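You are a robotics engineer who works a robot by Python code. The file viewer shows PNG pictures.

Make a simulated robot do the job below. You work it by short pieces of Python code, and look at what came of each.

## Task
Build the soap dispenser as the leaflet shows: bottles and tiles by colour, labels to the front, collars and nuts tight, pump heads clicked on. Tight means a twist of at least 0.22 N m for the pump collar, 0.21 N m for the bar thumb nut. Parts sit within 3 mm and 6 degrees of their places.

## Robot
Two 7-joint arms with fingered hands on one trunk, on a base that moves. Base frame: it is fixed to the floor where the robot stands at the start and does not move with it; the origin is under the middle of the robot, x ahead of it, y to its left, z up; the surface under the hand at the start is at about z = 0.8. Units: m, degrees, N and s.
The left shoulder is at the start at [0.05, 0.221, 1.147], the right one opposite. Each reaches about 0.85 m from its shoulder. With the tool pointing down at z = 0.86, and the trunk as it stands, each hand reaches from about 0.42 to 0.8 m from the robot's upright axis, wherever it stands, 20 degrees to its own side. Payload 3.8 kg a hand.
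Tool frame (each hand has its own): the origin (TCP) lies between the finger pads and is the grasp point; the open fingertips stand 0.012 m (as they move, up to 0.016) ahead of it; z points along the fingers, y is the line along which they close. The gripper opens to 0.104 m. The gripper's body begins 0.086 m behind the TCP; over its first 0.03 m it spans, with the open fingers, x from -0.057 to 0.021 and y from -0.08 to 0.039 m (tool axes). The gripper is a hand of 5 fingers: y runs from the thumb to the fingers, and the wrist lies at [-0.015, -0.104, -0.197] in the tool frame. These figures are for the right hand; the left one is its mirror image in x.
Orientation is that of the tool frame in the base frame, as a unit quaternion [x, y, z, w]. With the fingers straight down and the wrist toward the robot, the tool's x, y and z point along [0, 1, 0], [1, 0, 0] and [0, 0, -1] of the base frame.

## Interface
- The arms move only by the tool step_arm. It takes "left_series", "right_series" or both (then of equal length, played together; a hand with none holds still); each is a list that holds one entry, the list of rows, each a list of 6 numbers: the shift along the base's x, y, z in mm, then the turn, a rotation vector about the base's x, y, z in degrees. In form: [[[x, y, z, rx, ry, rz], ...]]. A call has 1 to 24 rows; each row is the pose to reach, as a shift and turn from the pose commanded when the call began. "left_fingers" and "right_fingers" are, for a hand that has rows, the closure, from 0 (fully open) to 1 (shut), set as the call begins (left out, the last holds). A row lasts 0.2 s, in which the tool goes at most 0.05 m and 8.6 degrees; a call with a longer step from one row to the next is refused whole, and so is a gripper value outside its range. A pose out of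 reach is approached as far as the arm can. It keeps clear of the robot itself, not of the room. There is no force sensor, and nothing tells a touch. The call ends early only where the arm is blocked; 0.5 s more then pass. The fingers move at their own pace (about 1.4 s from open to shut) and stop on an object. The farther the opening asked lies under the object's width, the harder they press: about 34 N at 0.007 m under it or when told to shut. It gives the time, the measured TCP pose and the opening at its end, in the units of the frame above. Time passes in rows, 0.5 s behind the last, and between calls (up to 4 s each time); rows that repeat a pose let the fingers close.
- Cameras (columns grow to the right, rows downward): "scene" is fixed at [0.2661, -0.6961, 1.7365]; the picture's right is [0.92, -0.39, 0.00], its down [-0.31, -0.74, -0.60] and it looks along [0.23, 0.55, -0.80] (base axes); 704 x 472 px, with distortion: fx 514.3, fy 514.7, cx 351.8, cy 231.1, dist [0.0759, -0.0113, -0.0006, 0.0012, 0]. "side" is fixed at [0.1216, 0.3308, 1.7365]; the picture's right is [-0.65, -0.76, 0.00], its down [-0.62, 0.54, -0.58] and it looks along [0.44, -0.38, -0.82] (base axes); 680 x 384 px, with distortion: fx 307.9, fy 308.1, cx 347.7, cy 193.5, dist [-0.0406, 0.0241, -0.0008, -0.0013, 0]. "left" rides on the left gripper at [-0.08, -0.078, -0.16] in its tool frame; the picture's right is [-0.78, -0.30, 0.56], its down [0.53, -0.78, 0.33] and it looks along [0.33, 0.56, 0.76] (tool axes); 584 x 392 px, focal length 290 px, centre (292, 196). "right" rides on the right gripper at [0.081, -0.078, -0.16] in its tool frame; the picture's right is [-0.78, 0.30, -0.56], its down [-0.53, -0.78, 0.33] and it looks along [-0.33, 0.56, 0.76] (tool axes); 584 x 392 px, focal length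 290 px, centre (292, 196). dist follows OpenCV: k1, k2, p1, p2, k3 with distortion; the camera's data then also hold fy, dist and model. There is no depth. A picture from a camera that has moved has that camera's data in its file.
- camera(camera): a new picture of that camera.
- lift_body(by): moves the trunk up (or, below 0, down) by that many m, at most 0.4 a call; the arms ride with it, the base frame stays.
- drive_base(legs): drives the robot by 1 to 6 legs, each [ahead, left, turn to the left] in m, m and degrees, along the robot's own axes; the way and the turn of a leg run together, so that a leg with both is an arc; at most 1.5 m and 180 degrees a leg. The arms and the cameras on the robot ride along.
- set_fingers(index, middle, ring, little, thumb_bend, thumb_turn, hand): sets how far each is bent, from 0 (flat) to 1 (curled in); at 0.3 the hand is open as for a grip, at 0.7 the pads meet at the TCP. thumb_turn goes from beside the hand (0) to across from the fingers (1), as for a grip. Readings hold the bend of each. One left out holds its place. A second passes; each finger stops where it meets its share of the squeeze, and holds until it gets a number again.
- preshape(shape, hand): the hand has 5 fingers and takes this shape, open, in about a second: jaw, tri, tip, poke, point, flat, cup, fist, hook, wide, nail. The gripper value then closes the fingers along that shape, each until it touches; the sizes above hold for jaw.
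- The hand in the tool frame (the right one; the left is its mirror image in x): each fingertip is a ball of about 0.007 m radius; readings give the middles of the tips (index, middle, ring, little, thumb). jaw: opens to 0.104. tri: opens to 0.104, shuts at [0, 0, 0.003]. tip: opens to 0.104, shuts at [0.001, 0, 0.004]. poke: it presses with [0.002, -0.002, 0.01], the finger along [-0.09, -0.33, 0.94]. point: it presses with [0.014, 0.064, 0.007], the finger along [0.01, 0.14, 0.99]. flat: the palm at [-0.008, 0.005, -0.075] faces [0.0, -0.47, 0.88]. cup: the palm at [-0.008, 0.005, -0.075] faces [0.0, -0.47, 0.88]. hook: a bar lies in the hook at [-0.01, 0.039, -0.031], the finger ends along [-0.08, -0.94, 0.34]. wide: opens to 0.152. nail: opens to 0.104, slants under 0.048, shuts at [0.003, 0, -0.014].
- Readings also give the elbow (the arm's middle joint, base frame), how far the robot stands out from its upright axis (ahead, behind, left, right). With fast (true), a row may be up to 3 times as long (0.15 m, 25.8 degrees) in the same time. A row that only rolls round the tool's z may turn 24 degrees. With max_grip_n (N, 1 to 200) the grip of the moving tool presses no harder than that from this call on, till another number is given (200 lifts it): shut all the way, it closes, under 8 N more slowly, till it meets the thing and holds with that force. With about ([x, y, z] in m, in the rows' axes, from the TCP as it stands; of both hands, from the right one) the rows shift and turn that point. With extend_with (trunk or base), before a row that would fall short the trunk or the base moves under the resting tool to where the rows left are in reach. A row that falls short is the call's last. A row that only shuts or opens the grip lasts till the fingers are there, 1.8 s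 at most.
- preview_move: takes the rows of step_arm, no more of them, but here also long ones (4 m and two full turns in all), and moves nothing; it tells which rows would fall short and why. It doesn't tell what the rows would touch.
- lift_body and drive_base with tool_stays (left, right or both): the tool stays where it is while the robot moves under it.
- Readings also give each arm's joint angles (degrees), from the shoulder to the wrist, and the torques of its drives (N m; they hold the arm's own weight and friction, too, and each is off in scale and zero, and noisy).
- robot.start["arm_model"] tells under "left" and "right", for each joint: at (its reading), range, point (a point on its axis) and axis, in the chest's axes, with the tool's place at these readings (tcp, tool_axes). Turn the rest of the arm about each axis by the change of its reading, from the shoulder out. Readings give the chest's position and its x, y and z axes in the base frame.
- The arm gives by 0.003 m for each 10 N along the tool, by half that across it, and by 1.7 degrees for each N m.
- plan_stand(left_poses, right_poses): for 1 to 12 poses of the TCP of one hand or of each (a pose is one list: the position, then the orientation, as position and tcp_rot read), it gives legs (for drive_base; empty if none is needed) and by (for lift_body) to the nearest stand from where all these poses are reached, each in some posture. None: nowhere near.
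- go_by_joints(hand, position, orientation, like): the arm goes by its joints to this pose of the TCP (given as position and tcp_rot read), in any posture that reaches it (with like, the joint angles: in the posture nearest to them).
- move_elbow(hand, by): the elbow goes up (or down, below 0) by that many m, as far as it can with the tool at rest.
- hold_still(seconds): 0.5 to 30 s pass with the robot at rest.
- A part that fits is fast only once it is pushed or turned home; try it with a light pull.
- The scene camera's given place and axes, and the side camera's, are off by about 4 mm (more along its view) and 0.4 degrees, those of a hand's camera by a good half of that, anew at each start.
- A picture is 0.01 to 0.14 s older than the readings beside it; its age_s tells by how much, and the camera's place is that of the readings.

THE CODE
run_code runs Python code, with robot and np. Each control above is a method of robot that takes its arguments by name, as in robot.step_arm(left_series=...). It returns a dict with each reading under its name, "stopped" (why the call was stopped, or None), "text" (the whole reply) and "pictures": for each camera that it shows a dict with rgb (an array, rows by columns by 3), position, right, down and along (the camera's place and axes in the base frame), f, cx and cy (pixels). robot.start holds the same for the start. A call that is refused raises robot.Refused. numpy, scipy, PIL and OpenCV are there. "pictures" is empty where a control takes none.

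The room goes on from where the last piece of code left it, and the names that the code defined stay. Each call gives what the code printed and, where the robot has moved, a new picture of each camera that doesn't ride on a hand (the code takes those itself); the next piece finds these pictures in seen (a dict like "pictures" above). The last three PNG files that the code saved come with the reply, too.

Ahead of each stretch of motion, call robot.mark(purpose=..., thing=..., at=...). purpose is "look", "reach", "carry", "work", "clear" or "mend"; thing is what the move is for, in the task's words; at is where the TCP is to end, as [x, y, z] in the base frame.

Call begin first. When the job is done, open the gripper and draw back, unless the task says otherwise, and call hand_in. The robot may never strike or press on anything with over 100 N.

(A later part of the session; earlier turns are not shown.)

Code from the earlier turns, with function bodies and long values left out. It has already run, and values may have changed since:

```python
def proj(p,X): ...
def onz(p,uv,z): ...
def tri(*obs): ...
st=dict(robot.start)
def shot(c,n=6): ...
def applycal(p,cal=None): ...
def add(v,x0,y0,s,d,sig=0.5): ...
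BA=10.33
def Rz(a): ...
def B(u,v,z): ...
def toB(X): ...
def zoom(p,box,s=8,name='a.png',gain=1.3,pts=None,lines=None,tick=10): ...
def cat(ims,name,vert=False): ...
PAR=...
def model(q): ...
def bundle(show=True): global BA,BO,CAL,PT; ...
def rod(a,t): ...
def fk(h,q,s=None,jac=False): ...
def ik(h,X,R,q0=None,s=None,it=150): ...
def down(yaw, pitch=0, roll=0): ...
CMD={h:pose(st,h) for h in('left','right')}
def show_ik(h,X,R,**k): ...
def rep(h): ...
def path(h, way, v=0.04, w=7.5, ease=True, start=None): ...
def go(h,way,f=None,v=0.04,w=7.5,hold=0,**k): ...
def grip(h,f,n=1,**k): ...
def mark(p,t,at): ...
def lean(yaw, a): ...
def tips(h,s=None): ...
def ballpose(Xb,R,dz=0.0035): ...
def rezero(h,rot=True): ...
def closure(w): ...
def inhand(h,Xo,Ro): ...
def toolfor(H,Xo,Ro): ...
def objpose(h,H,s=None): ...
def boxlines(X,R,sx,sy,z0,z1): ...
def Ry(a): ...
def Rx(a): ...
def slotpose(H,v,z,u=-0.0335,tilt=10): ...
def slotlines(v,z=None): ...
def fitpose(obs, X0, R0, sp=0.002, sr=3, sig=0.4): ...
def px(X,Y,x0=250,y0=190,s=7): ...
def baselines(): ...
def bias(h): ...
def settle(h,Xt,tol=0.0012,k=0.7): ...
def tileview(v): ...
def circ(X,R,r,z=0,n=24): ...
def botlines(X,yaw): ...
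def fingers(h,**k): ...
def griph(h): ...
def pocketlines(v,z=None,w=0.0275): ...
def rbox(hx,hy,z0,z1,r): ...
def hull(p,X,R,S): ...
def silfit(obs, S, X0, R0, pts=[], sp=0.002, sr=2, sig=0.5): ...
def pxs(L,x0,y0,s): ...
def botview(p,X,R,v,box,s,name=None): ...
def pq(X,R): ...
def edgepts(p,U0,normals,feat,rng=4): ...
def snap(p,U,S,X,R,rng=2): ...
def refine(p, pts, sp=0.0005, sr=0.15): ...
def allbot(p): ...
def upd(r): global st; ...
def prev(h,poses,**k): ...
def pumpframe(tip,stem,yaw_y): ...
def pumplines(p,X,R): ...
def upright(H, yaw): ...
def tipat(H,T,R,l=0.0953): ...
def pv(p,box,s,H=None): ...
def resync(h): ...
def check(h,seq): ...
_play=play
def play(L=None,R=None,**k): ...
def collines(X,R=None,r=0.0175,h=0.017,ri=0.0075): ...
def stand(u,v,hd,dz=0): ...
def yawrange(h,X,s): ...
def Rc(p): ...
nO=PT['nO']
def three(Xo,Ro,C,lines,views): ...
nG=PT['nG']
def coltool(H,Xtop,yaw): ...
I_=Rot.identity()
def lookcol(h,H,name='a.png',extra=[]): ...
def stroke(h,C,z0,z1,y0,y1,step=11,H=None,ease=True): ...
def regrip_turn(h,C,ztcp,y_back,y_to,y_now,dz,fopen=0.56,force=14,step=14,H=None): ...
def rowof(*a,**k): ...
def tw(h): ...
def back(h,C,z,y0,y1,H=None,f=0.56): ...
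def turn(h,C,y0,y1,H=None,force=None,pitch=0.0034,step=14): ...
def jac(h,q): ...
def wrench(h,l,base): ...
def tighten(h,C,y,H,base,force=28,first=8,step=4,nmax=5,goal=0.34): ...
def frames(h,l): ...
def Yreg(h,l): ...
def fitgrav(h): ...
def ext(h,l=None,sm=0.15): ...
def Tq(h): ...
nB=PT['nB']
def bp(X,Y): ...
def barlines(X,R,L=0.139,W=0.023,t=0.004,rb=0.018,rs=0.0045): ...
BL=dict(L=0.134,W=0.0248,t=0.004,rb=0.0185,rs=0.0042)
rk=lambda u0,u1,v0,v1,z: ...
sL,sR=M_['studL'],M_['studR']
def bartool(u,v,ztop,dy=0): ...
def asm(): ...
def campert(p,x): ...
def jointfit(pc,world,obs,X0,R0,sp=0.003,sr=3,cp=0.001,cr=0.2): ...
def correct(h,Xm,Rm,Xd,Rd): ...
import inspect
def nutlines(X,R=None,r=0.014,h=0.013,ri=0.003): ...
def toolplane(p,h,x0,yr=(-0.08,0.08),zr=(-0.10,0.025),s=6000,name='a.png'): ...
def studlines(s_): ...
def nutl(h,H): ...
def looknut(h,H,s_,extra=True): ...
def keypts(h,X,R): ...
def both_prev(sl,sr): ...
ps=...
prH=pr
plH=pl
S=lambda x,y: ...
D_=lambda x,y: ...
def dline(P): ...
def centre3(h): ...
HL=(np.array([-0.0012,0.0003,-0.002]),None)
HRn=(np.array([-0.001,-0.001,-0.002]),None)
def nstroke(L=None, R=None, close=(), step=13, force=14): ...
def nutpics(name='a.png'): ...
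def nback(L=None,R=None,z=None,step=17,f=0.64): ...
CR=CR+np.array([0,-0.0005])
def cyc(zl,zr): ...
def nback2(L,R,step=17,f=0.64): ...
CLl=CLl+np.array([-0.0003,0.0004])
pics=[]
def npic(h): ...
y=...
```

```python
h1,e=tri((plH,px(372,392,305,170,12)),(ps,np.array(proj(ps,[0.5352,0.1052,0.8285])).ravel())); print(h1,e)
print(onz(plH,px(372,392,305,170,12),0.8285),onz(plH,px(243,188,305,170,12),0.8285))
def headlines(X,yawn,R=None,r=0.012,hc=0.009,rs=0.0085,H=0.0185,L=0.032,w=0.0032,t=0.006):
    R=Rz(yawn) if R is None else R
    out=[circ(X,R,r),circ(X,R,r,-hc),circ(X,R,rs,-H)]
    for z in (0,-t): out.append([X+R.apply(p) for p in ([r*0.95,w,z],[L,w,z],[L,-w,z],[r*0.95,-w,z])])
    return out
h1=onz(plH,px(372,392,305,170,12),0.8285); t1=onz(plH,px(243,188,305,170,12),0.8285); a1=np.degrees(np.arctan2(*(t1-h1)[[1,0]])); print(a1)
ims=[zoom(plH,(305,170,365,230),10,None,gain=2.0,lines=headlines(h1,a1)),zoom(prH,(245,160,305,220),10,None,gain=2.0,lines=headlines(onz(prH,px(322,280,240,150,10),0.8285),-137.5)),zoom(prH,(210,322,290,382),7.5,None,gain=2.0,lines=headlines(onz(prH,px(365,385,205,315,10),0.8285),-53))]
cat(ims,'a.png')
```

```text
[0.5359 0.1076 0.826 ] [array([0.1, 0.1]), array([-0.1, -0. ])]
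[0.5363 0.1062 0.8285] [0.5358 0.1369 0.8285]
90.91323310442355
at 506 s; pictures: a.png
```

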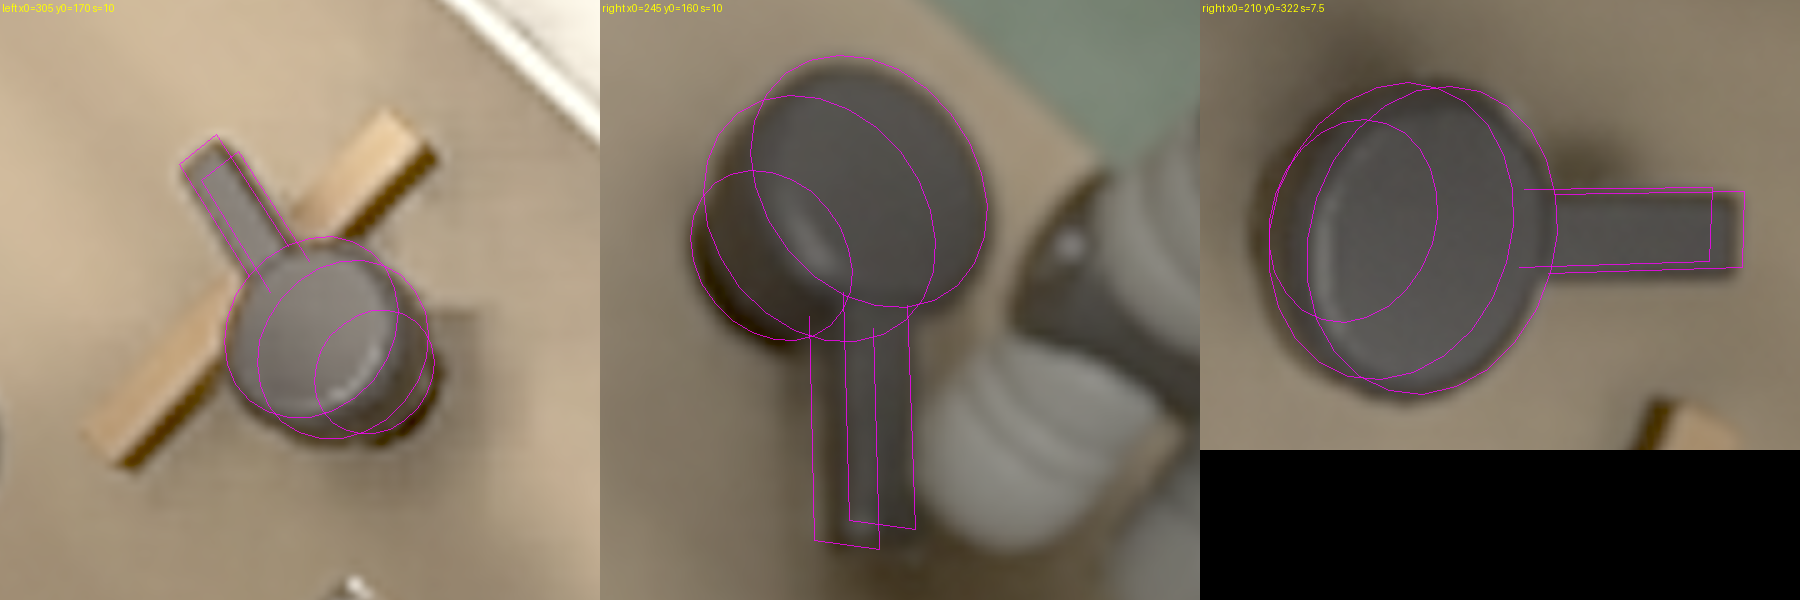

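```python
h1=np.array([0.5361,0.1066,0.8285])
X0,R0=CMD['left']
play(L=[(X0,R0)],R=[CMD['right']],lf=0.62,rf=1.0,max_grip_n=24)
sl=path('left',[(X0+[0,0.002,0.025],down(13)),(B(0.012,0.175,0.972),down(0)),(B(0.022,0.215,0.92),down(-18)),(np.r_[h1[:2],0.862],down(-27))],v=0.03)
sr=[CMD['right']]*2+stroke('right',CR,0.9475,0.9473,75,20,step=9,H=HRn)
print(len(sl),len(sr))
if both_prev(sl,sr):
    mark('work','bar thumb nut',np.r_[sR[:2],0.947])
    _play(L=sl,R=sr); Tq('right'); print(centre3('right'))
    pl=shot('left',4); uv=proj(pl,h1)
    cat([zoom(pl,(int(uv[0])-55,int(uv[1])-55,int(uv[0])+55,int(uv[1])+55),8,None,gain=1.8,lines=headlines(h1,91,hc=0.0105,rs=0.0095)),npic('right')],'a.png')
```

```text
left t 507.7 B [  3.4 120.3 947. ] err [1.3 0.1 0. ] [ 0.3 -0.   0.1] open 0.0406 q [134.0, 27.1, -122.6, 120.6, 70.5, -65.6, 102.1] tq [14.17, -0.06, 6.8, -3.59, -0.63, -0.01, 0.05]
right t 507.7 B [  -0.2 -119.5  946.3] err [-1.2 -0.  -1.2] [ 0.3  0.2 -0.1] open 0.0152 q [125.4, 70.4, -119.3, 112.9, 115.9, -50.2, -32.6] tq [8.34, -1.41, 10.4, -1.77, 0.01, 1.13, 0.06]
9 10
every row is in reach
left t 510.1 B [ 23.3 222.2 862. ] err [-1.8  1.2  0. ] [ 0.2 -0.  -0.1] open 0.0402 q [118.5, 57.5, -125.3, 117.5, 70.9, -35.2, 32.0] tq [14.46, -2.67, 7.88, -0.71, -0.26, 0.64, 0.14]
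right t 510.1 B [   2.4 -118.7  947.3] err [-0.1  1.2  0. ] [ 0.  -0.2 -0.2] open 0.0146 q [129.1, 70.4, -120.2, 130.3, 65.3, -59.6, 58.2] tq [7.24, -1.68, 9.16, -2.09, -0.58, -0.43, 0.14]
   T -0.01 (lag -0.12, tq 0.11) F [-1.7  -6.18  4.95] thumb [ -1.1 -19.7] idx [ 8.5 11.1] mid [-7.6 14.9]
(array([-0.0031, -0.0022]), np.float64(0.017646291695621104))
at 510 s; pictures: scene, side, a.png
```

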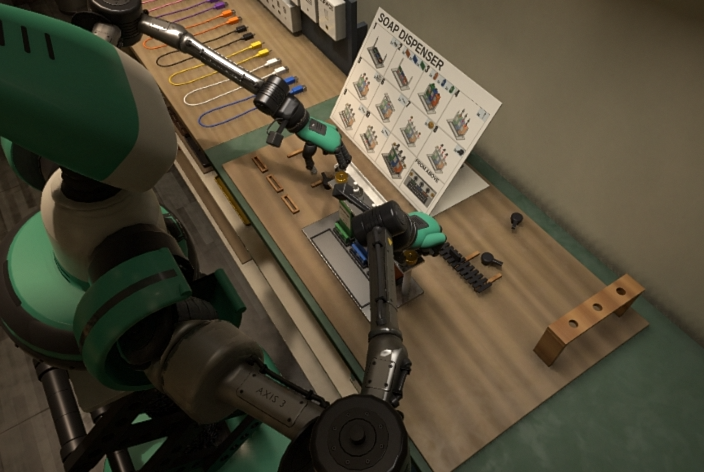

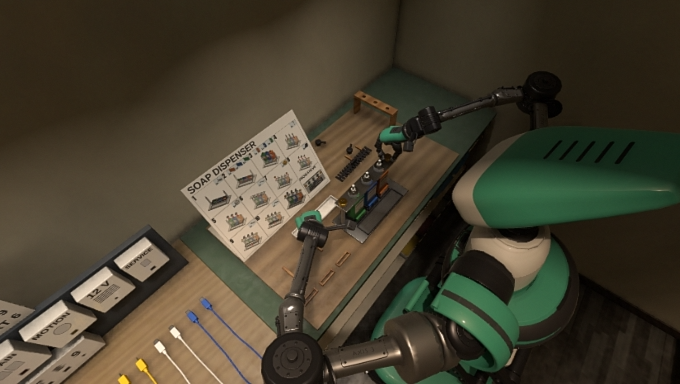

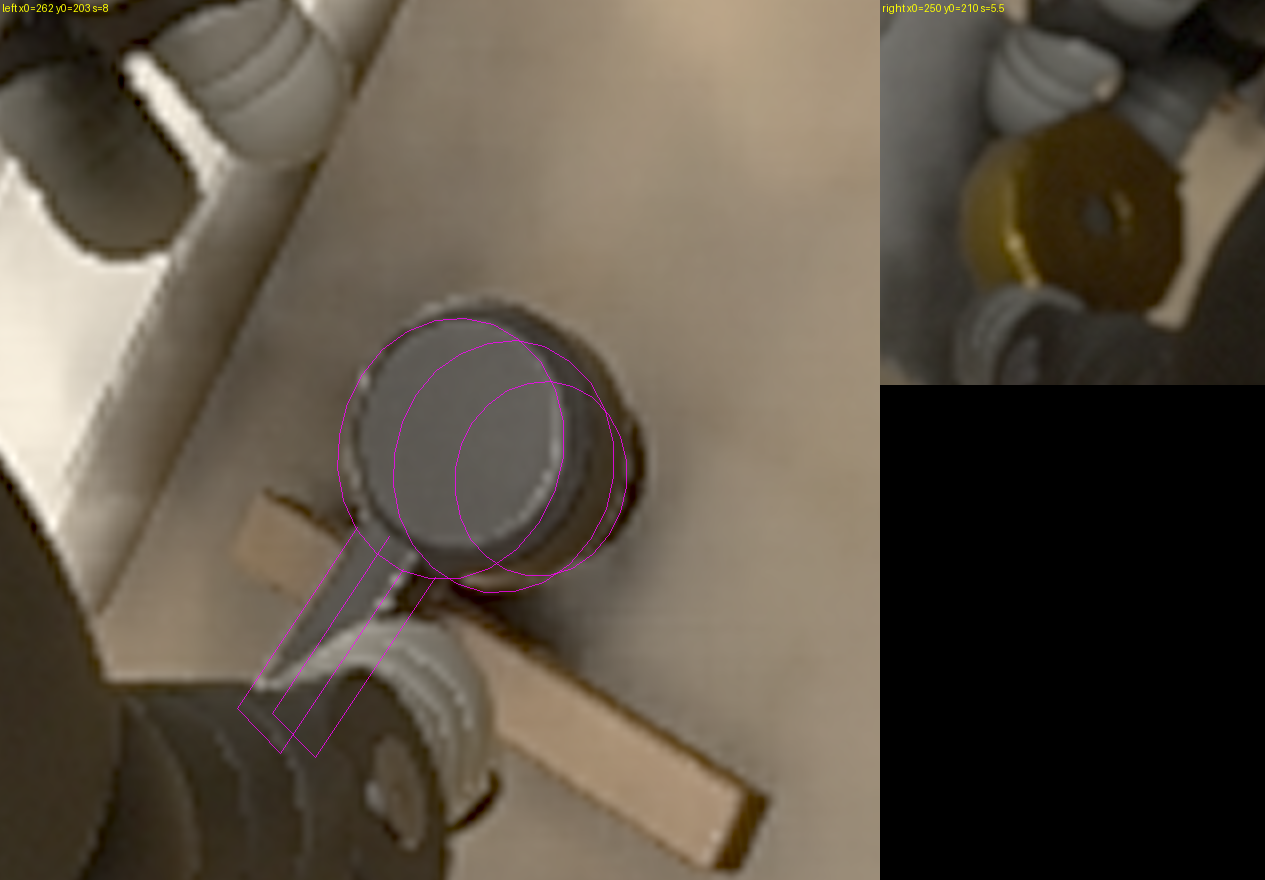

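```python
CR=CR+np.array([0.0002,0.0007]); y=20; z=0.9468; pics=[]
stp=18
while y>-62:
    T=nstroke(R=(y,y-stp,z,z),step=9)[0]; y-=stp; pics.append(npic('right'))
    th=st['right_fingertips'][4][0]
    if T>0.34: break
    if T>0.12 or th<-0.002: stp=6
print(y); cat(pics[-4:],'a.png')
```

```text
right t 511.3 B [   4.  -117.2  946.8] err [0.7 2.5 0. ] [ 0.2 -0.3  0.1] open 0.0152 q [128.9, 64.0, -120.7, 130.9, 60.2, -70.1, 81.5] tq [6.71, -1.63, 7.78, -1.42, -0.37, -0.62, 0.26]
   T 0.16 (lag 0.06, tq 0.25) F [-1.69 -3.96  1.77] thumb [ -2.  -20.5] idx [ 9.9 10.4] mid [-9.3 15. ]
right t 511.9 B [   4.1 -117.6  946.7] err [ 0.7  2.3 -0.1] [ 0.3 -0.   0.4] open 0.0154 q [128.3, 62.0, -120.0, 130.5, 60.4, -73.8, 87.6] tq [6.88, -1.55, 7.9, -1.46, -0.28, -0.66, 0.32]
   T 0.26 (lag 0.21, tq 0.31) F [-1.93 -3.47  2.13] thumb [  1.2 -20.2] idx [ 9.9 10.4] mid [-9.3 15. ]
right t 512.7 B [   4.4 -117.8  946.7] err [ 1.   2.2 -0.1] [ 0.1 -0.3  0. ] open 0.0154 q [127.6, 59.4, -119.2, 129.9, 60.4, -78.2, 94.6] tq [7.12, -0.95, 7.87, -1.94, -0.34, -1.04, 0.29]
   T 0.17 (lag 0.01, tq 0.33) F [-1.77 -4.47  2.64] thumb [  1.2 -20.2] idx [ 9.9 10.4] mid [-9.7 15.4]
right t 513.4 B [   2.6 -118.7  946.5] err [-0.6  1.1 -0.3] [-0.  -0.3  0.5] open 0.0154 q [126.9, 57.1, -118.4, 128.9, 61.4, -81.9, 100.3] tq [7.15, 0.07, 6.98, -1.28, -0.25, -1.42, 0.26]
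   T 0.29 (lag 0.28, tq 0.31) F [-2.9  -5.98  1.92] thumb [ -0.4 -20.2] idx [ 9.9 10.4] mid [-9.3 16.2]
right t 514.1 B [   2.9 -118.4  946.4] err [-0.5  1.6 -0.4] [-0.3 -0.2  0.4] open 0.0154 q [127.5, 53.8, -119.1, 127.5, 63.5, -85.1, 106.4] tq [7.65, -1.05, 7.19, -0.99, 0.1, -0.93, 0.27]
   T 0.25 (lag 0.24, tq 0.27) F [-3.66 -3.56  2.48] thumb [ -1.  -18.7] idx [ 9.9 10.4] mid [-8.  15.6]
right t 515.0 B [   6.3 -118.7  947.3] err [2.8 2.1 0.5] [-0.2 -0.3  0.3] open 0.0146 q [126.6, 51.4, -118.2, 125.8, 65.3, -88.5, 112.1] tq [7.44, -0.26, 6.74, 0.68, 0.5, -1.74, -0.14]
   T 0.06 (lag 0.15, tq -0.04) F [-7.84 -6.57  3.52] thumb [  6.  -16.1] idx [9.4 7.7] mid [-3.1 14.4]
right t 516.1 B [   9.6 -122.3  946.9] err [ 6.7 -0.8  0.1] [ 0.1 -0.5 -0.5] open 0.0001 q [125.6, 49.3, -117.2, 123.6, 67.2, -91.9, 117.7] tq [6.36, -2.85, 7.26, 5.38, 1.73, -0.02, -0.24]
   T -0.29 (lag -0.27, tq -0.30) F [-13.93   1.56   0.31] thumb [ 5.  -0.1] idx [10.4  6.1] mid [-8.7  7. ]
right t 516.8 B [  10.1 -123.6  947.7] err [ 7.4 -1.8  0.9] [-0.1 -0.6  0.1] open 0.0001 q [124.9, 47.4, -116.4, 121.8, 69.3, -95.0, 122.2] tq [5.63, -2.65, 7.04, 5.8, 2.02, -0.13, -0.33]
   T -0.16 (lag 0.03, tq -0.34) F [-14.68   1.78  -1.59] thumb [ 4.4 -1.8] idx [11.   3.9] mid [-7.4  5.5]
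right t 517.7 B [   9.1 -124.8  948.1] err [ 6.6 -3.   1.3] [-0.1 -0.7 -0.3] open 0.0001 q [126.2, 45.1, -117.1, 119.9, 72.8, -97.4, 127.6] tq [6.11, -2.36, 7.75, 6.01, 1.91, 0.22, -0.27]
   T -0.30 (lag -0.18, tq -0.42) F [-14.44   3.42  -1.52] thumb [3.7 0. ] idx [11.   3.9] mid [-8.6  4.9]
right t 518.4 B [   8.6 -126.2  948. ] err [ 6.4 -4.3  1.2] [-0.1 -0.8 -0.4] open 0.0001 q [125.1, 43.3, -116.3, 117.5, 75.3, -100.0, 132.4] tq [6.5, -3.3, 8.89, 5.23, 1.94, 0.64, -0.21]
   T -0.28 (lag -0.26, tq -0.30) F [-13.19   6.5   -1.15] thumb [1.8 0.4] idx [11.   3.9] mid [-8.6  4.9]
right t 519.1 B [   8.6 -125.7  948.1] err [ 6.3 -3.7  1.3] [ 0.  -0.5 -0.2] open 0.0001 q [124.1, 41.8, -115.4, 115.1, 78.0, -102.4, 136.7] tq [6.32, -4.01, 8.94, 5.76, 2.26, 0.88, -0.32]
   T -0.25 (lag -0.12, tq -0.39) F [-13.94   7.99  -2.39] thumb [1.8 2.5] idx [10.1  3.1] mid [-6.7  5.5]
right t 520.0 B [   9.  -125.8  948.5] err [ 6.8 -3.5  1.7] [-0.4 -0.9 -0.1] open 0.0001 q [123.1, 40.0, -114.8, 112.5, 80.4, -104.9, 141.5] tq [5.76, -4.28, 8.51, 6.35, 2.57, 1.29, -0.46]
   T -0.31 (lag -0.07, tq -0.54) F [-14.2    9.12  -5.27] thumb [1.8 2.5] idx [10.2  2.7] mid [-7.7  6.5]
-64
at 520 s; pictures: scene, side, a.png
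```

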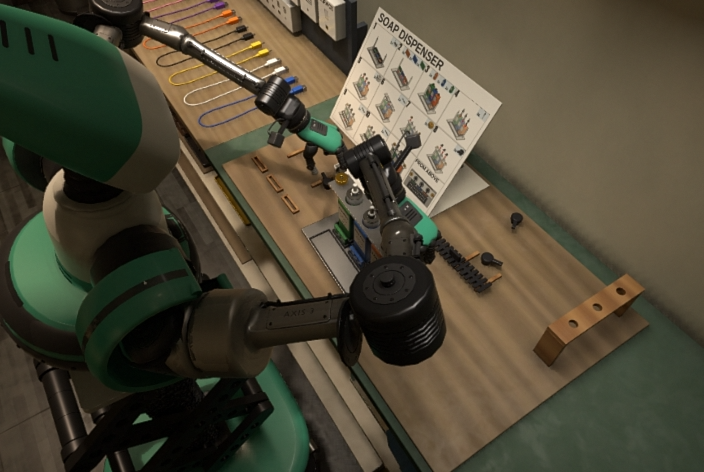

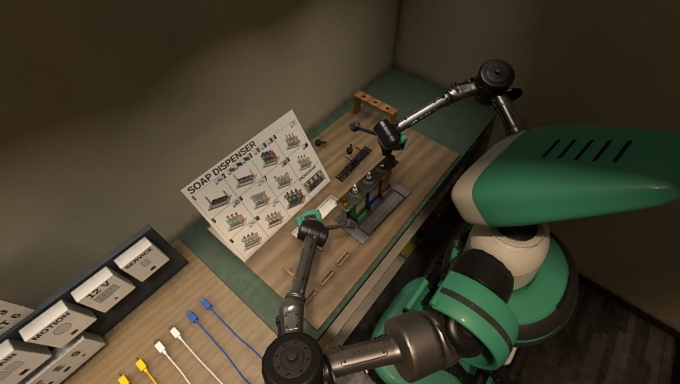

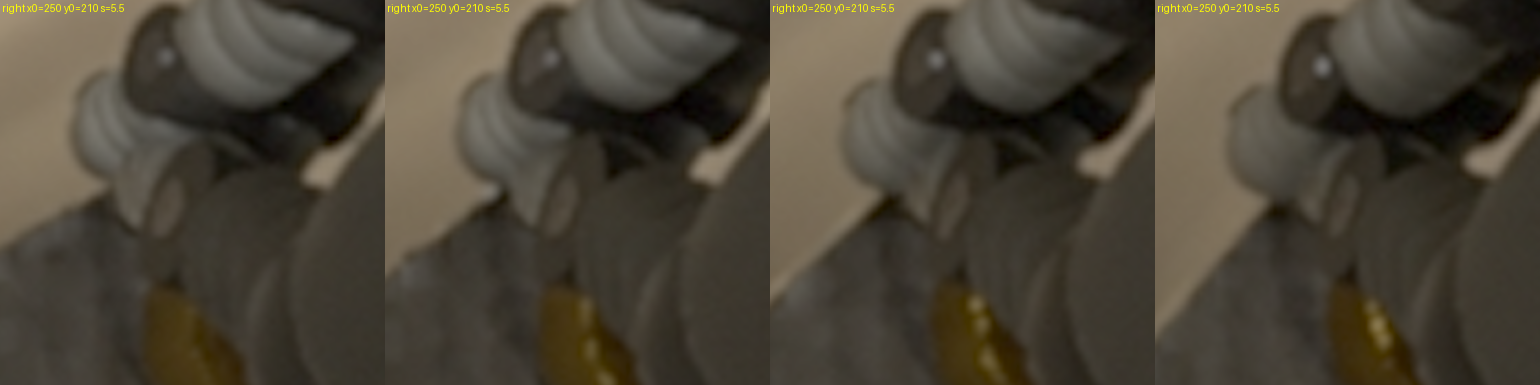

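```python
mark('mend','bar thumb nut',np.r_[sR[:2],0.9475])
X0,R0=CMD['right']
d=np.array([0.0095,-0.0055,0.0015])
play(R=[(X0+d*0.6,R0),(X0+d,R0),(X0+d+[0,0,0.008],R0),(X0+d+[0,0,0.016],R0)])
print(ext('right')[0],np.array(st['right_fingertips'])[[0,1,4]].ravel()*1000)
ps=shot('scene',6); pd=shot('side',6); pr=shot('right',4)
L=barlines(B(0,0,0.932),Rz(BA+90),**BL)+baselines()
a=zoom(ps,(290,160,430,330),5.5,None,gain=1.4,lines=L); b=zoom(pd,(320,145,420,250),8.5,None,gain=1.4,lines=L); cat([a,b],'a.png')
zoom(pr,(100,100,400,392),3,'b.png',gain=1.6,lines=studlines(sR))
```

```text
right t 521.3 B [  11.1 -128.7  964.2] err [-0.1 -0.5 -0.1] [ 0.  -0.1  0. ] open 0.0001 q [125.1, 40.7, -114.7, 111.4, 81.9, -105.1, 138.8] tq [9.79, 0.01, 8.49, -2.09, -0.22, -0.45, 0.14]
[-0.42 -0.5   2.64  0.19  0.17  0.04] [ 9.3 -0.6  4.9 -8.9  1.8  4.8  0.3  0.  -0.4]
at 521 s; pictures: scene, side, a.png, b.png
```

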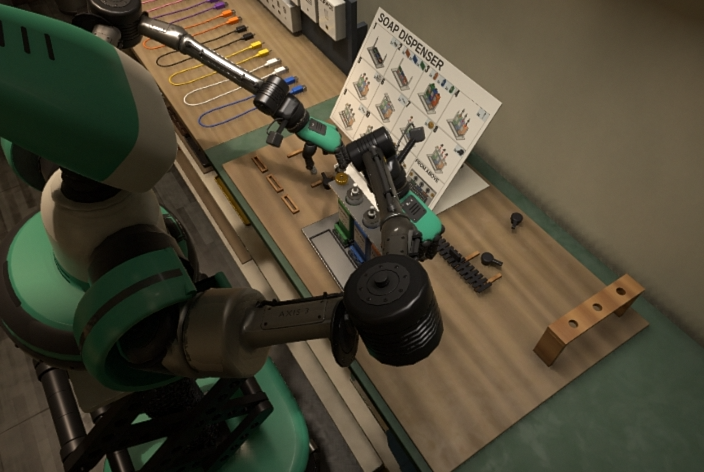

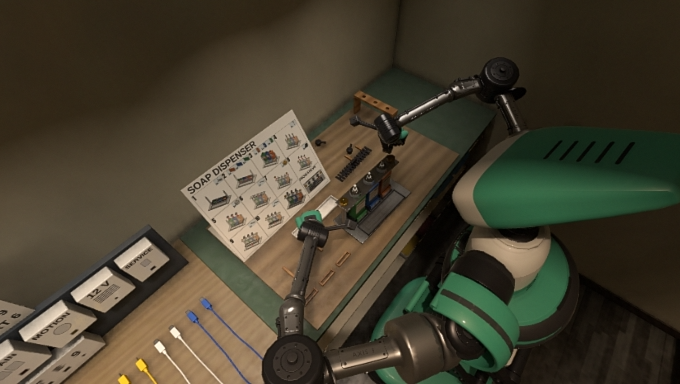

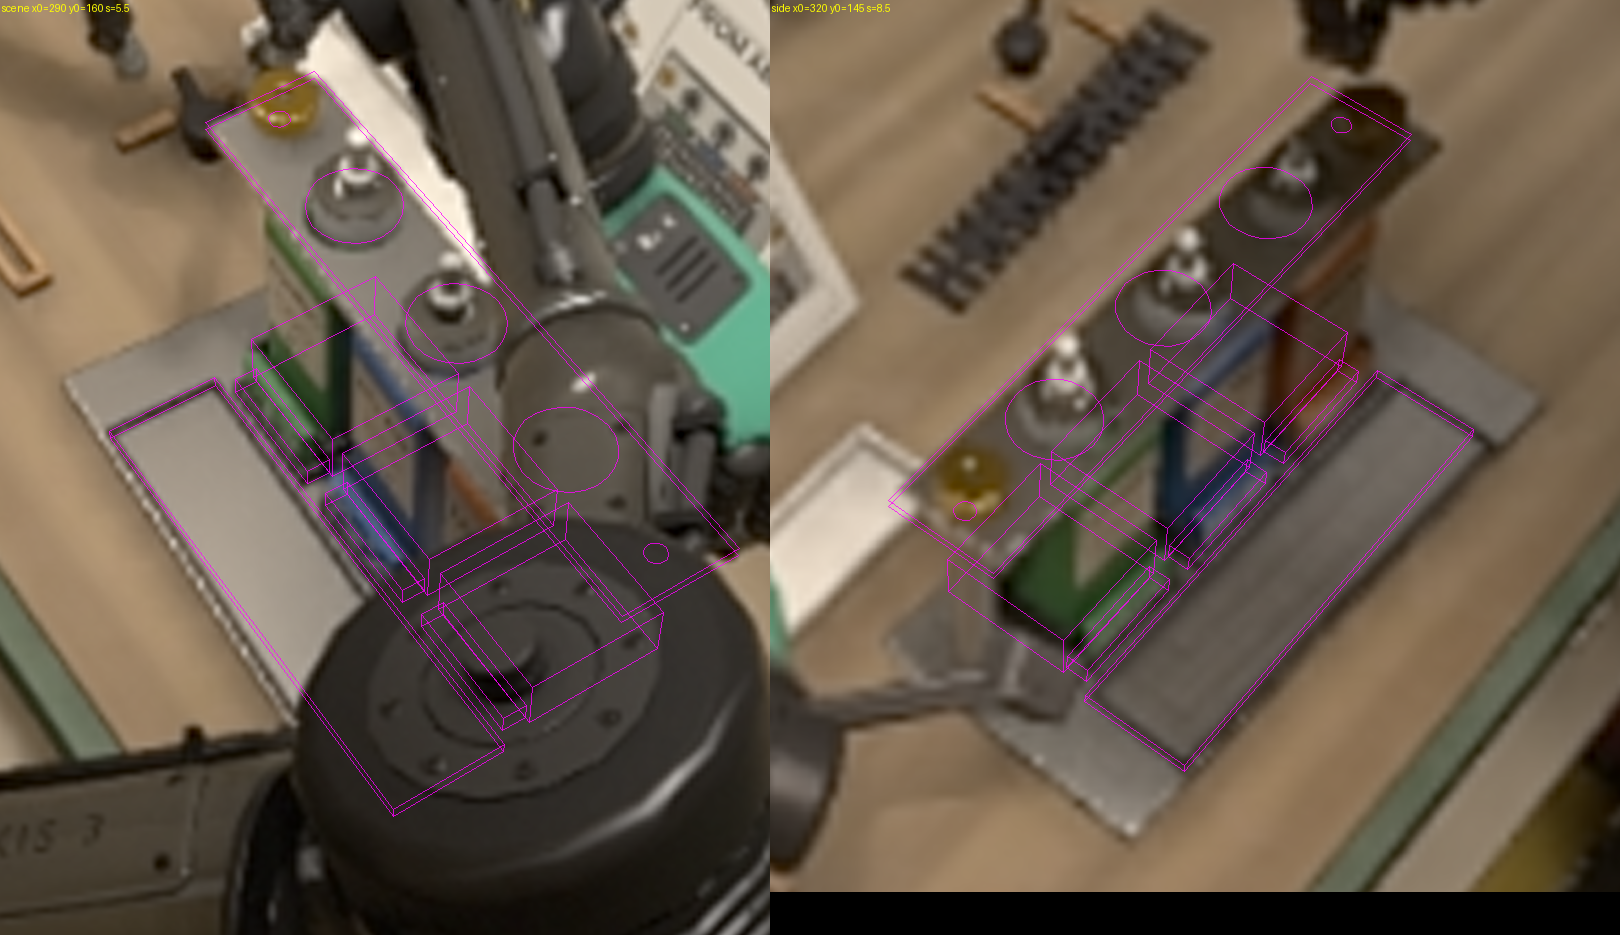

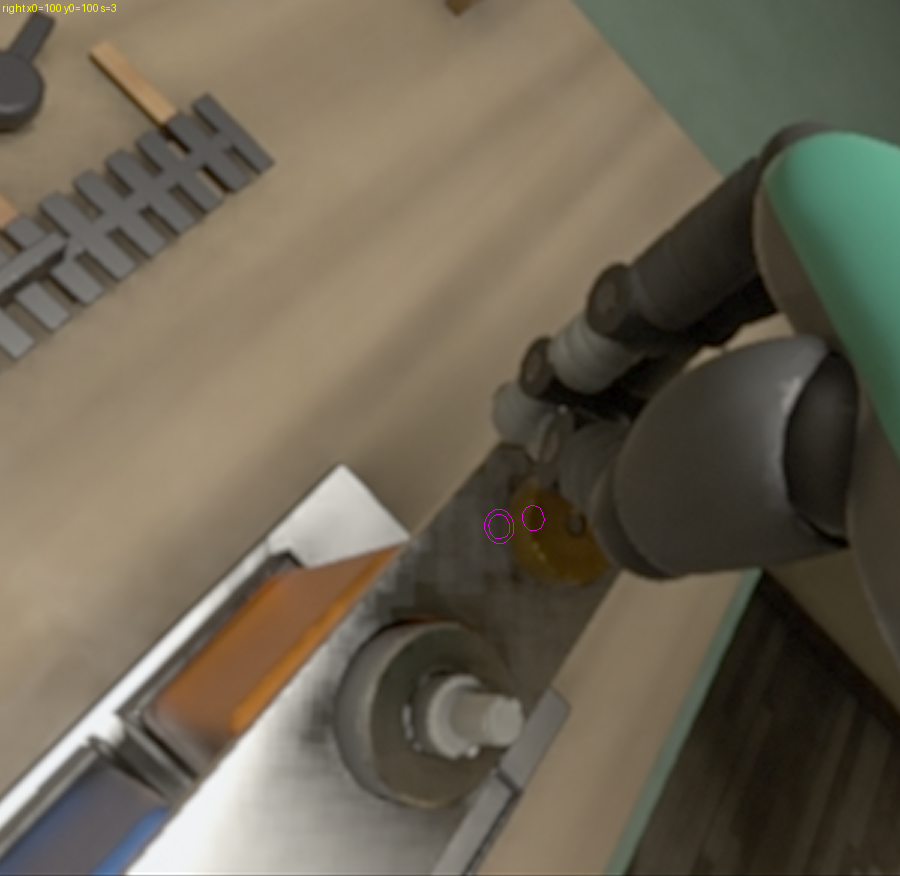

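```python
sRn=onz(pr,px(577,524,100,100,3),0.9486); print(sRn,toB(sRn))
oR=onz(pr,px(508,720,100,100,3),0.9753); print(oR,toB(oR))
S=lambda x,y:px(x,y,290,160,5.5); D_=lambda x,y:px(x-770,y,320,145,8.5)
for nm,a,b in (('green stem',S(357,136),D_(1067,343)),('blue stem',S(449,262),D_(1187,237)),('stud L',S(285,96),D_(969,465))):
    X,e=tri((ps,a),(pd,b)); print(nm,X,toB(X),e)
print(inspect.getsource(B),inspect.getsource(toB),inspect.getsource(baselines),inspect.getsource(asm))
print(toB(nG if len(nG)==3 else np.r_[nG,0]),toB(np.r_[nB[:2],0]),toB(np.r_[nO[:2],0]))
```

```text
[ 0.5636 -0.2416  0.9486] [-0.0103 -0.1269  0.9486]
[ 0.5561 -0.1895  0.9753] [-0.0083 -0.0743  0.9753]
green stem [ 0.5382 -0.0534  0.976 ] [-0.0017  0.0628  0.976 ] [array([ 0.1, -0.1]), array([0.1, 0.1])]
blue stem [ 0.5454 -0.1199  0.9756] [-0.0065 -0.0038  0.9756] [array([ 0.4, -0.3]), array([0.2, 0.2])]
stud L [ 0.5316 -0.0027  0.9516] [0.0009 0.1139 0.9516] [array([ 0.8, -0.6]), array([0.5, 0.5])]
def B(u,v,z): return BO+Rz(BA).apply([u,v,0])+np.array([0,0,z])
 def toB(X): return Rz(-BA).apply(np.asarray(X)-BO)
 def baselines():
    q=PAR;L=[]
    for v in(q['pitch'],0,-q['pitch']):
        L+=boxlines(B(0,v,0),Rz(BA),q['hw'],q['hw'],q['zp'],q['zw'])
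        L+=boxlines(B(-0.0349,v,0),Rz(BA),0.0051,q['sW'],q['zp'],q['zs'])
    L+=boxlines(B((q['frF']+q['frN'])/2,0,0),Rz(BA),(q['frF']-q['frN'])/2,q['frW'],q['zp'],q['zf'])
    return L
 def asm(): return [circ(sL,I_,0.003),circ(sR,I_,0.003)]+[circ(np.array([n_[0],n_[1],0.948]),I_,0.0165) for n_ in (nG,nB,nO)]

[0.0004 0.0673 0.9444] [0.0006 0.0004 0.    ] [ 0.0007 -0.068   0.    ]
at 521 s; pictures: none, as the robot has not moved
```

```python
AO=B(-0.0055,-0.0056,0); AA=BA-2.67
def A_(u,v,z): return AO+Rz(AA).apply([u,v,0])+np.array([0,0,z])
def toA(X): return Rz(-AA).apply(np.asarray(X)-AO)
sL=A_(0,0.1197,0.9486); sR=A_(0,-0.1197,0.9486); print(sL,sR,AA)
X0,R0=CMD['right']
CR=sR[:2].copy(); HRn=(np.array([0,-0.0015,-0.002]),None)
rows=[(X0,R0)]
for t in np.linspace(0,1,8)[1:]:
    R_=down(-64+(50+64)*t); rows.append((np.r_[X0[:2]+(CR-X0[:2])*t,0.966]-R_.apply([0,-0.0015,0])*t,R_))
play(R=rows,rf=0.62)
pr=shot('right',5); ps=shot('scene',6); pd=shot('side',8)
def Alines(): return barlines(A_(0,0,0.932),Rz(AA+90),**BL)+[circ(A_(0,v,0.9753),I_,0.0038) for v in (0.0675,0,-0.0675)]+boxlines(A_((PAR['frF']+PAR['frN'])/2,0,0),Rz(AA),(PAR['frF']-PAR['frN'])/2,PAR['frW'],PAR['zp'],PAR['zf'])
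L=Alines()
a=zoom(ps,(290,160,430,330),5.5,None,gain=1.4,lines=L); b=zoom(pd,(320,145,420,250),8.5,None,gain=1.4,lines=L); cat([a,b],'a.png')
zoom(pr,(150,150,350,330),6,'b.png',gain=1.6,lines=studlines(sR)+nutlines(np.r_[sR[:2],0.9488],r=0.0135,h=0.011)+L)
```

```text
[ 0.5308 -0.0028  0.9486] [ 0.5624 -0.2401  0.9486] 7.601427861297195
Traceback (most recent call last):
  File "code210", line 10, in <module>
    play(R=rows,rf=0.62)
    ~~~~^^^^^^^^^^^^^^^^
  File "code73", line 15, in play
    return _play(L=L,R=R,**k)
  File "code57", line 25, in play
    r=upd(robot.step_arm(**a)); i+=m
          ~~~~~~~~~~~~~~^^^^^
Refused: row 2 steps farther than a row can; nothing moved
at 521 s; pictures: scene, side
```

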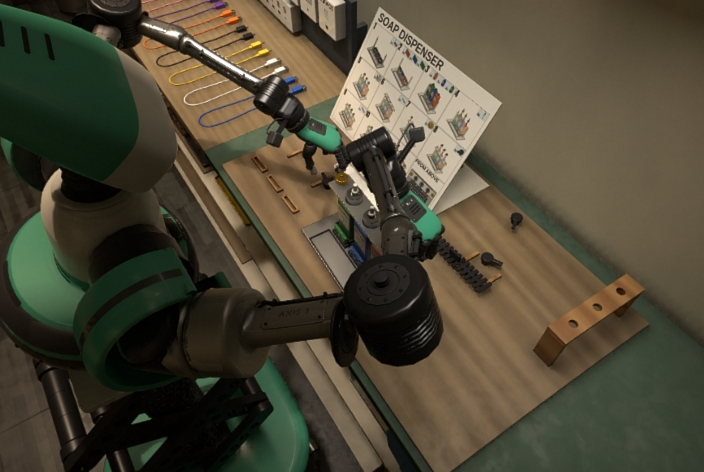

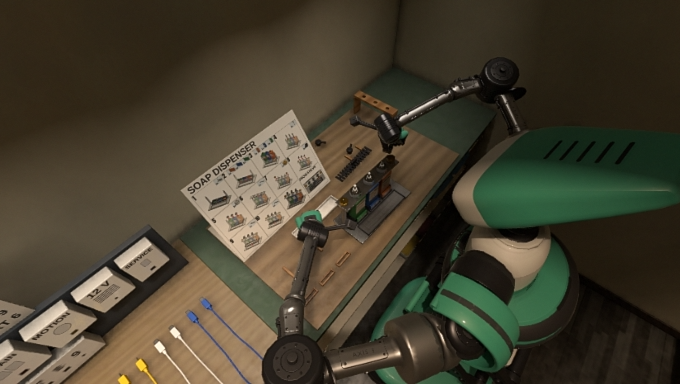

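```python
R_=down(10)
go('right',[(np.r_[CR,0.966]-R_.apply([0,-0.0015,0]),R_)],f=0.62,w=8.3)
pr=shot('right',5); ps=shot('scene',6); pd=shot('side',8)
def Alines(): return barlines(A_(0,0,0.932),Rz(AA+90),**BL)+[circ(A_(0,v,0.9753),I_,0.0038) for v in (0.0675,0,-0.0675)]+boxlines(A_((PAR['frF']+PAR['frN'])/2,0,0),Rz(AA),(PAR['frF']-PAR['frN'])/2,PAR['frW'],PAR['zp'],PAR['zf'])
L=Alines()
a=zoom(ps,(290,160,430,330),5.5,None,gain=1.4,lines=L); b=zoom(pd,(320,145,420,250),8.5,None,gain=1.4,lines=L); cat([a,b],'a.png')
zoom(pr,(150,150,350,330),6,'b.png',gain=1.6,lines=studlines(sR)+nutlines(np.r_[sR[:2],0.9488],r=0.0135,h=0.011)+L)
```

```text
right t 524.0 B [ -11.3 -123.9  965.8] err [-1.9  0.9 -0.2] [ 0.1 -0.1 -0. ] open 0.0392 q [129.1, 70.4, -117.4, 133.2, 64.0, -68.1, 68.9] tq [6.3, -1.96, 9.0, -1.04, -0.31, 0.61, 0.17]
at 524 s; pictures: scene, side, a.png, b.png
```

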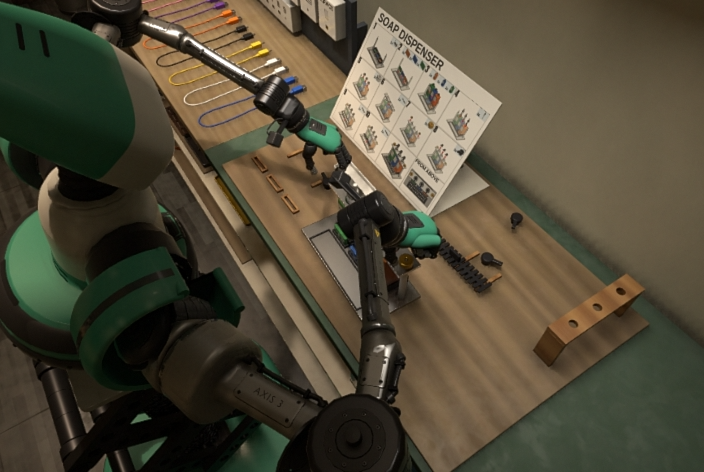

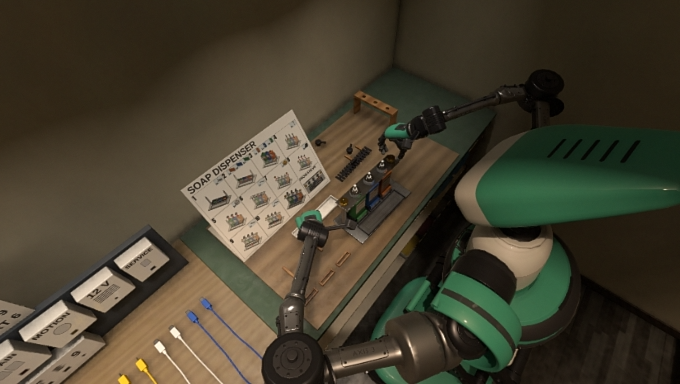

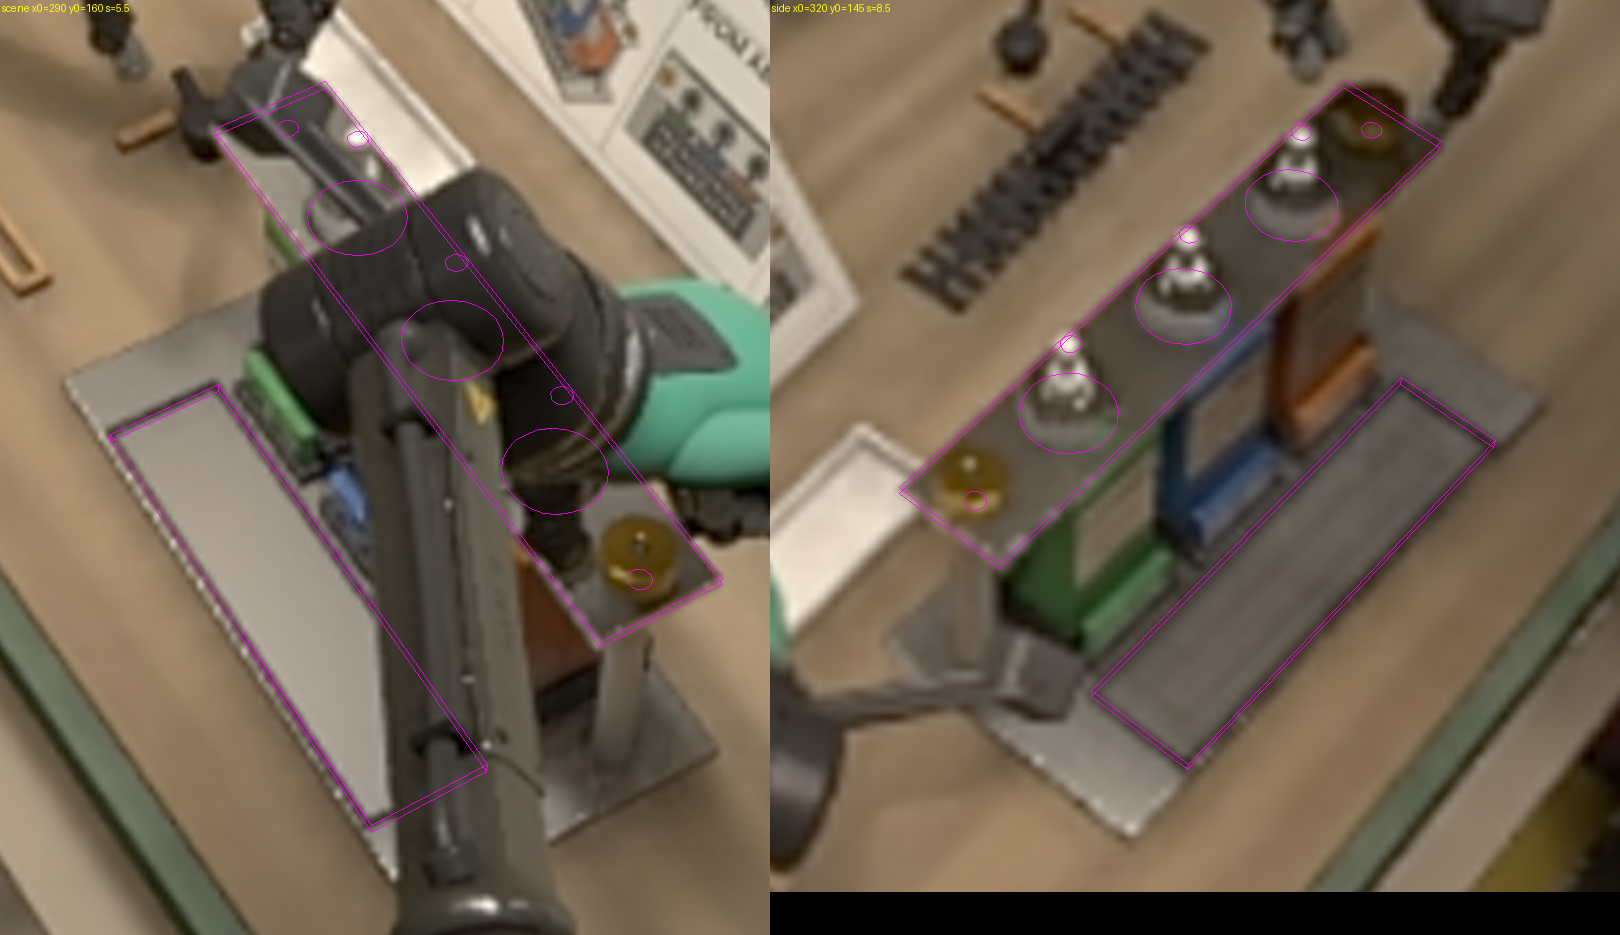

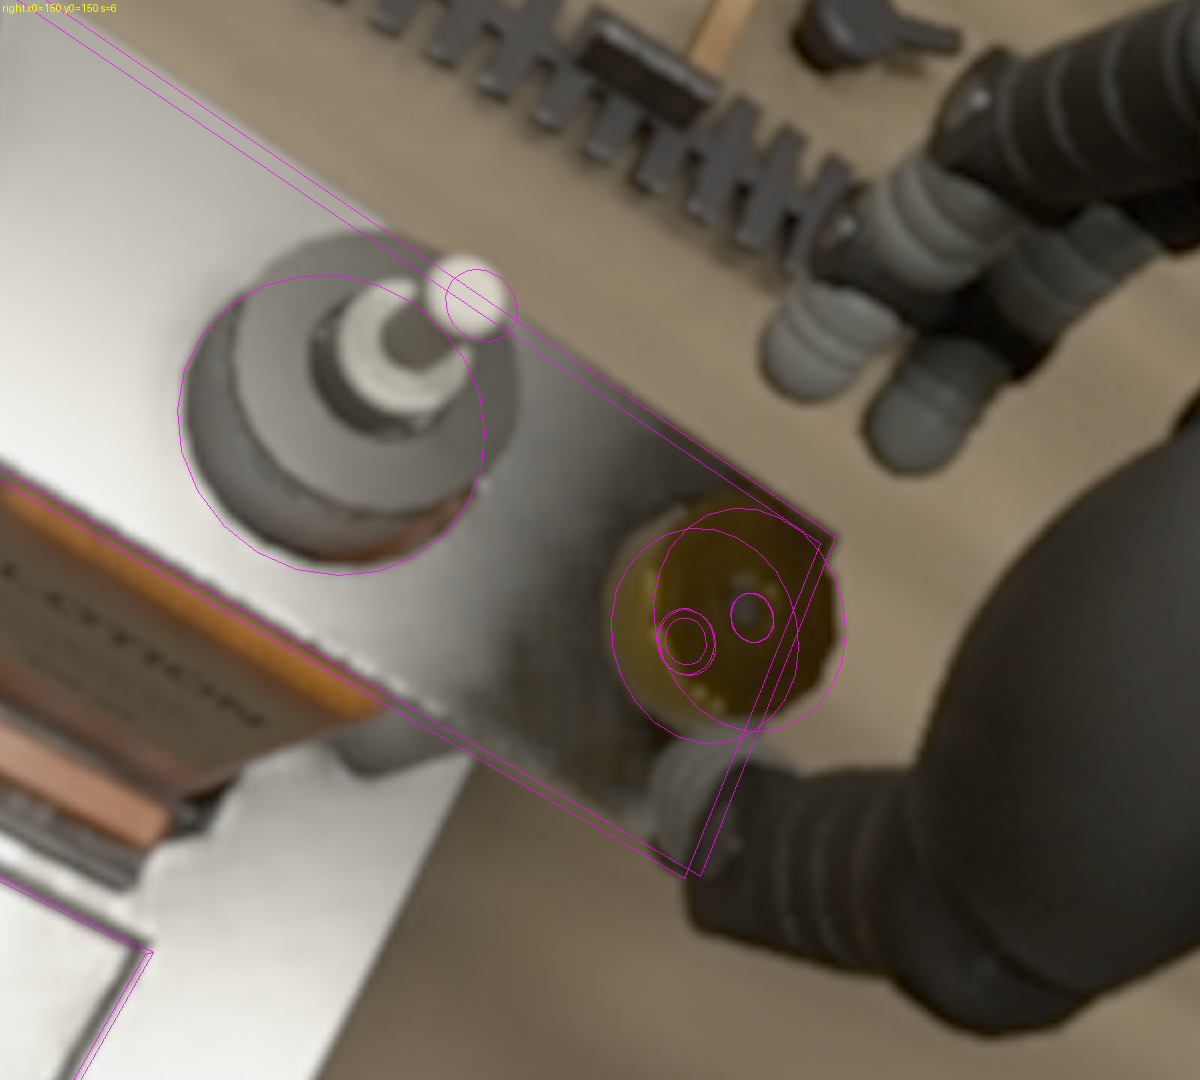

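```python
CR=sR[:2]+np.array([0.0006,0.0003]); R_=down(10)
go('right',[(np.r_[CR,0.947]-R_.apply([0,-0.0015,0]),R_)],v=0.007)
play(R=[CMD['right']]*4,rf=1.0,max_grip_n=26); Tq('right'); print(centre3('right'))
pics=[npic('right')]; cat(pics,'a.png')
```

```text
right t 525.2 B [  -9.5 -124.7  944.8] err [-0.6  0.1 -2.2] [ 0.1 -0.1 -0.2] open 0.0392 q [126.4, 70.3, -118.5, 133.3, 60.2, -66.5, 70.7] tq [6.41, -2.44, 9.0, -0.5, -0.38, 0.6, 0.27]
right t 526.7 B [  -9.6 -123.2  945.5] err [-1.   1.6 -1.5] [ 0.1 -0.1 -0. ] open 0.0275 q [126.4, 70.3, -118.5, 133.3, 60.2, -66.5, 70.7] tq [6.16, -1.72, 7.76, 0.19, -0.29, 0.34, 0.29]
   T 0.04 (lag -0.01, tq 0.10) F [-1.44 -1.02  0.52] thumb [  0.  -19.1] idx [ 7.9 15.7] mid [-8.7 25.1]
(array([-0.011 ,  0.0017]), np.float64(0.023519745865950417))
at 527 s; pictures: scene, side, a.png
```

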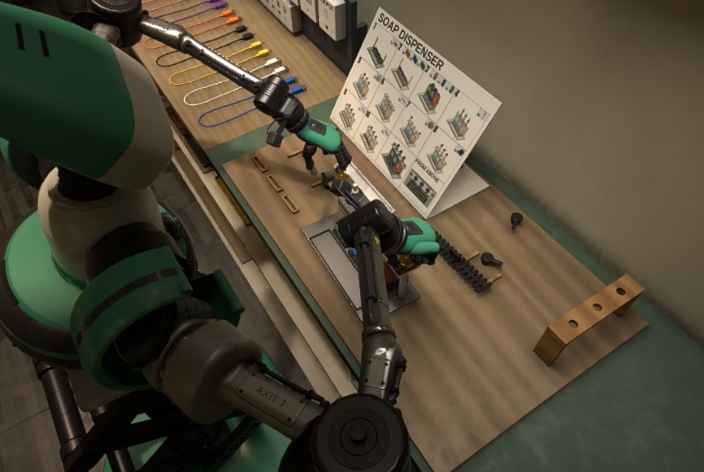

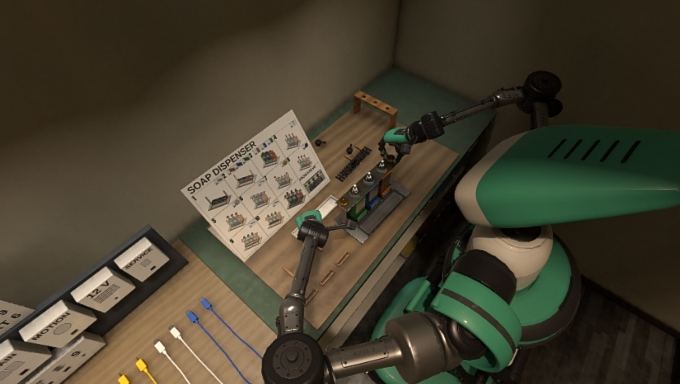

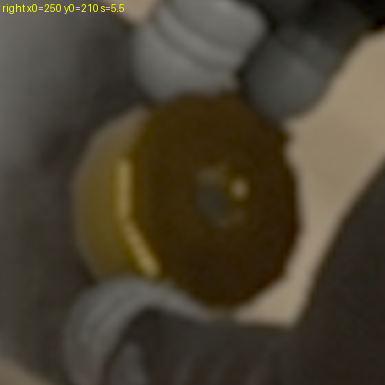

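```python
X0,R0=CMD['right']
play(R=[(X0,R0),(X0+[0.0003,0,0.0028],R0)],rf=0.66)
play(R=[CMD['right']]*4,rf=1.0,max_grip_n=26); Tq('right'); print(centre3('right'))
pics=[npic('right')]; cat(pics,'a.png')
```

```text
right t 528.2 B [  -9.3 -122.3  947.9] err [-1.1  2.5 -1.9] [ 0.1  0.1 -0.2] open 0.0363 q [126.6, 70.3, -118.2, 133.2, 60.7, -66.7, 70.4] tq [6.99, -1.7, 8.87, -0.19, -0.38, 0.54, 0.23]
right t 530.3 B [  -9.2 -121.9  947.8] err [-1.1  3.  -2. ] [ 0.1 -0.1 -0.2] open 0.0166 q [126.6, 70.2, -118.2, 133.2, 60.6, -66.7, 70.5] tq [6.89, -1.68, 8.94, -0.48, -0.48, 0.37, 0.1]
   T -0.13 (lag -0.11, tq -0.15) F [-1.28 -2.16  3.55] thumb [ -0.1 -19.6] idx [ 7.2 13.9] mid [-10.2  14.6]
(array([-0.0021, -0.0016]), np.float64(0.01810456942689175))
at 530 s; pictures: scene, side, a.png
```

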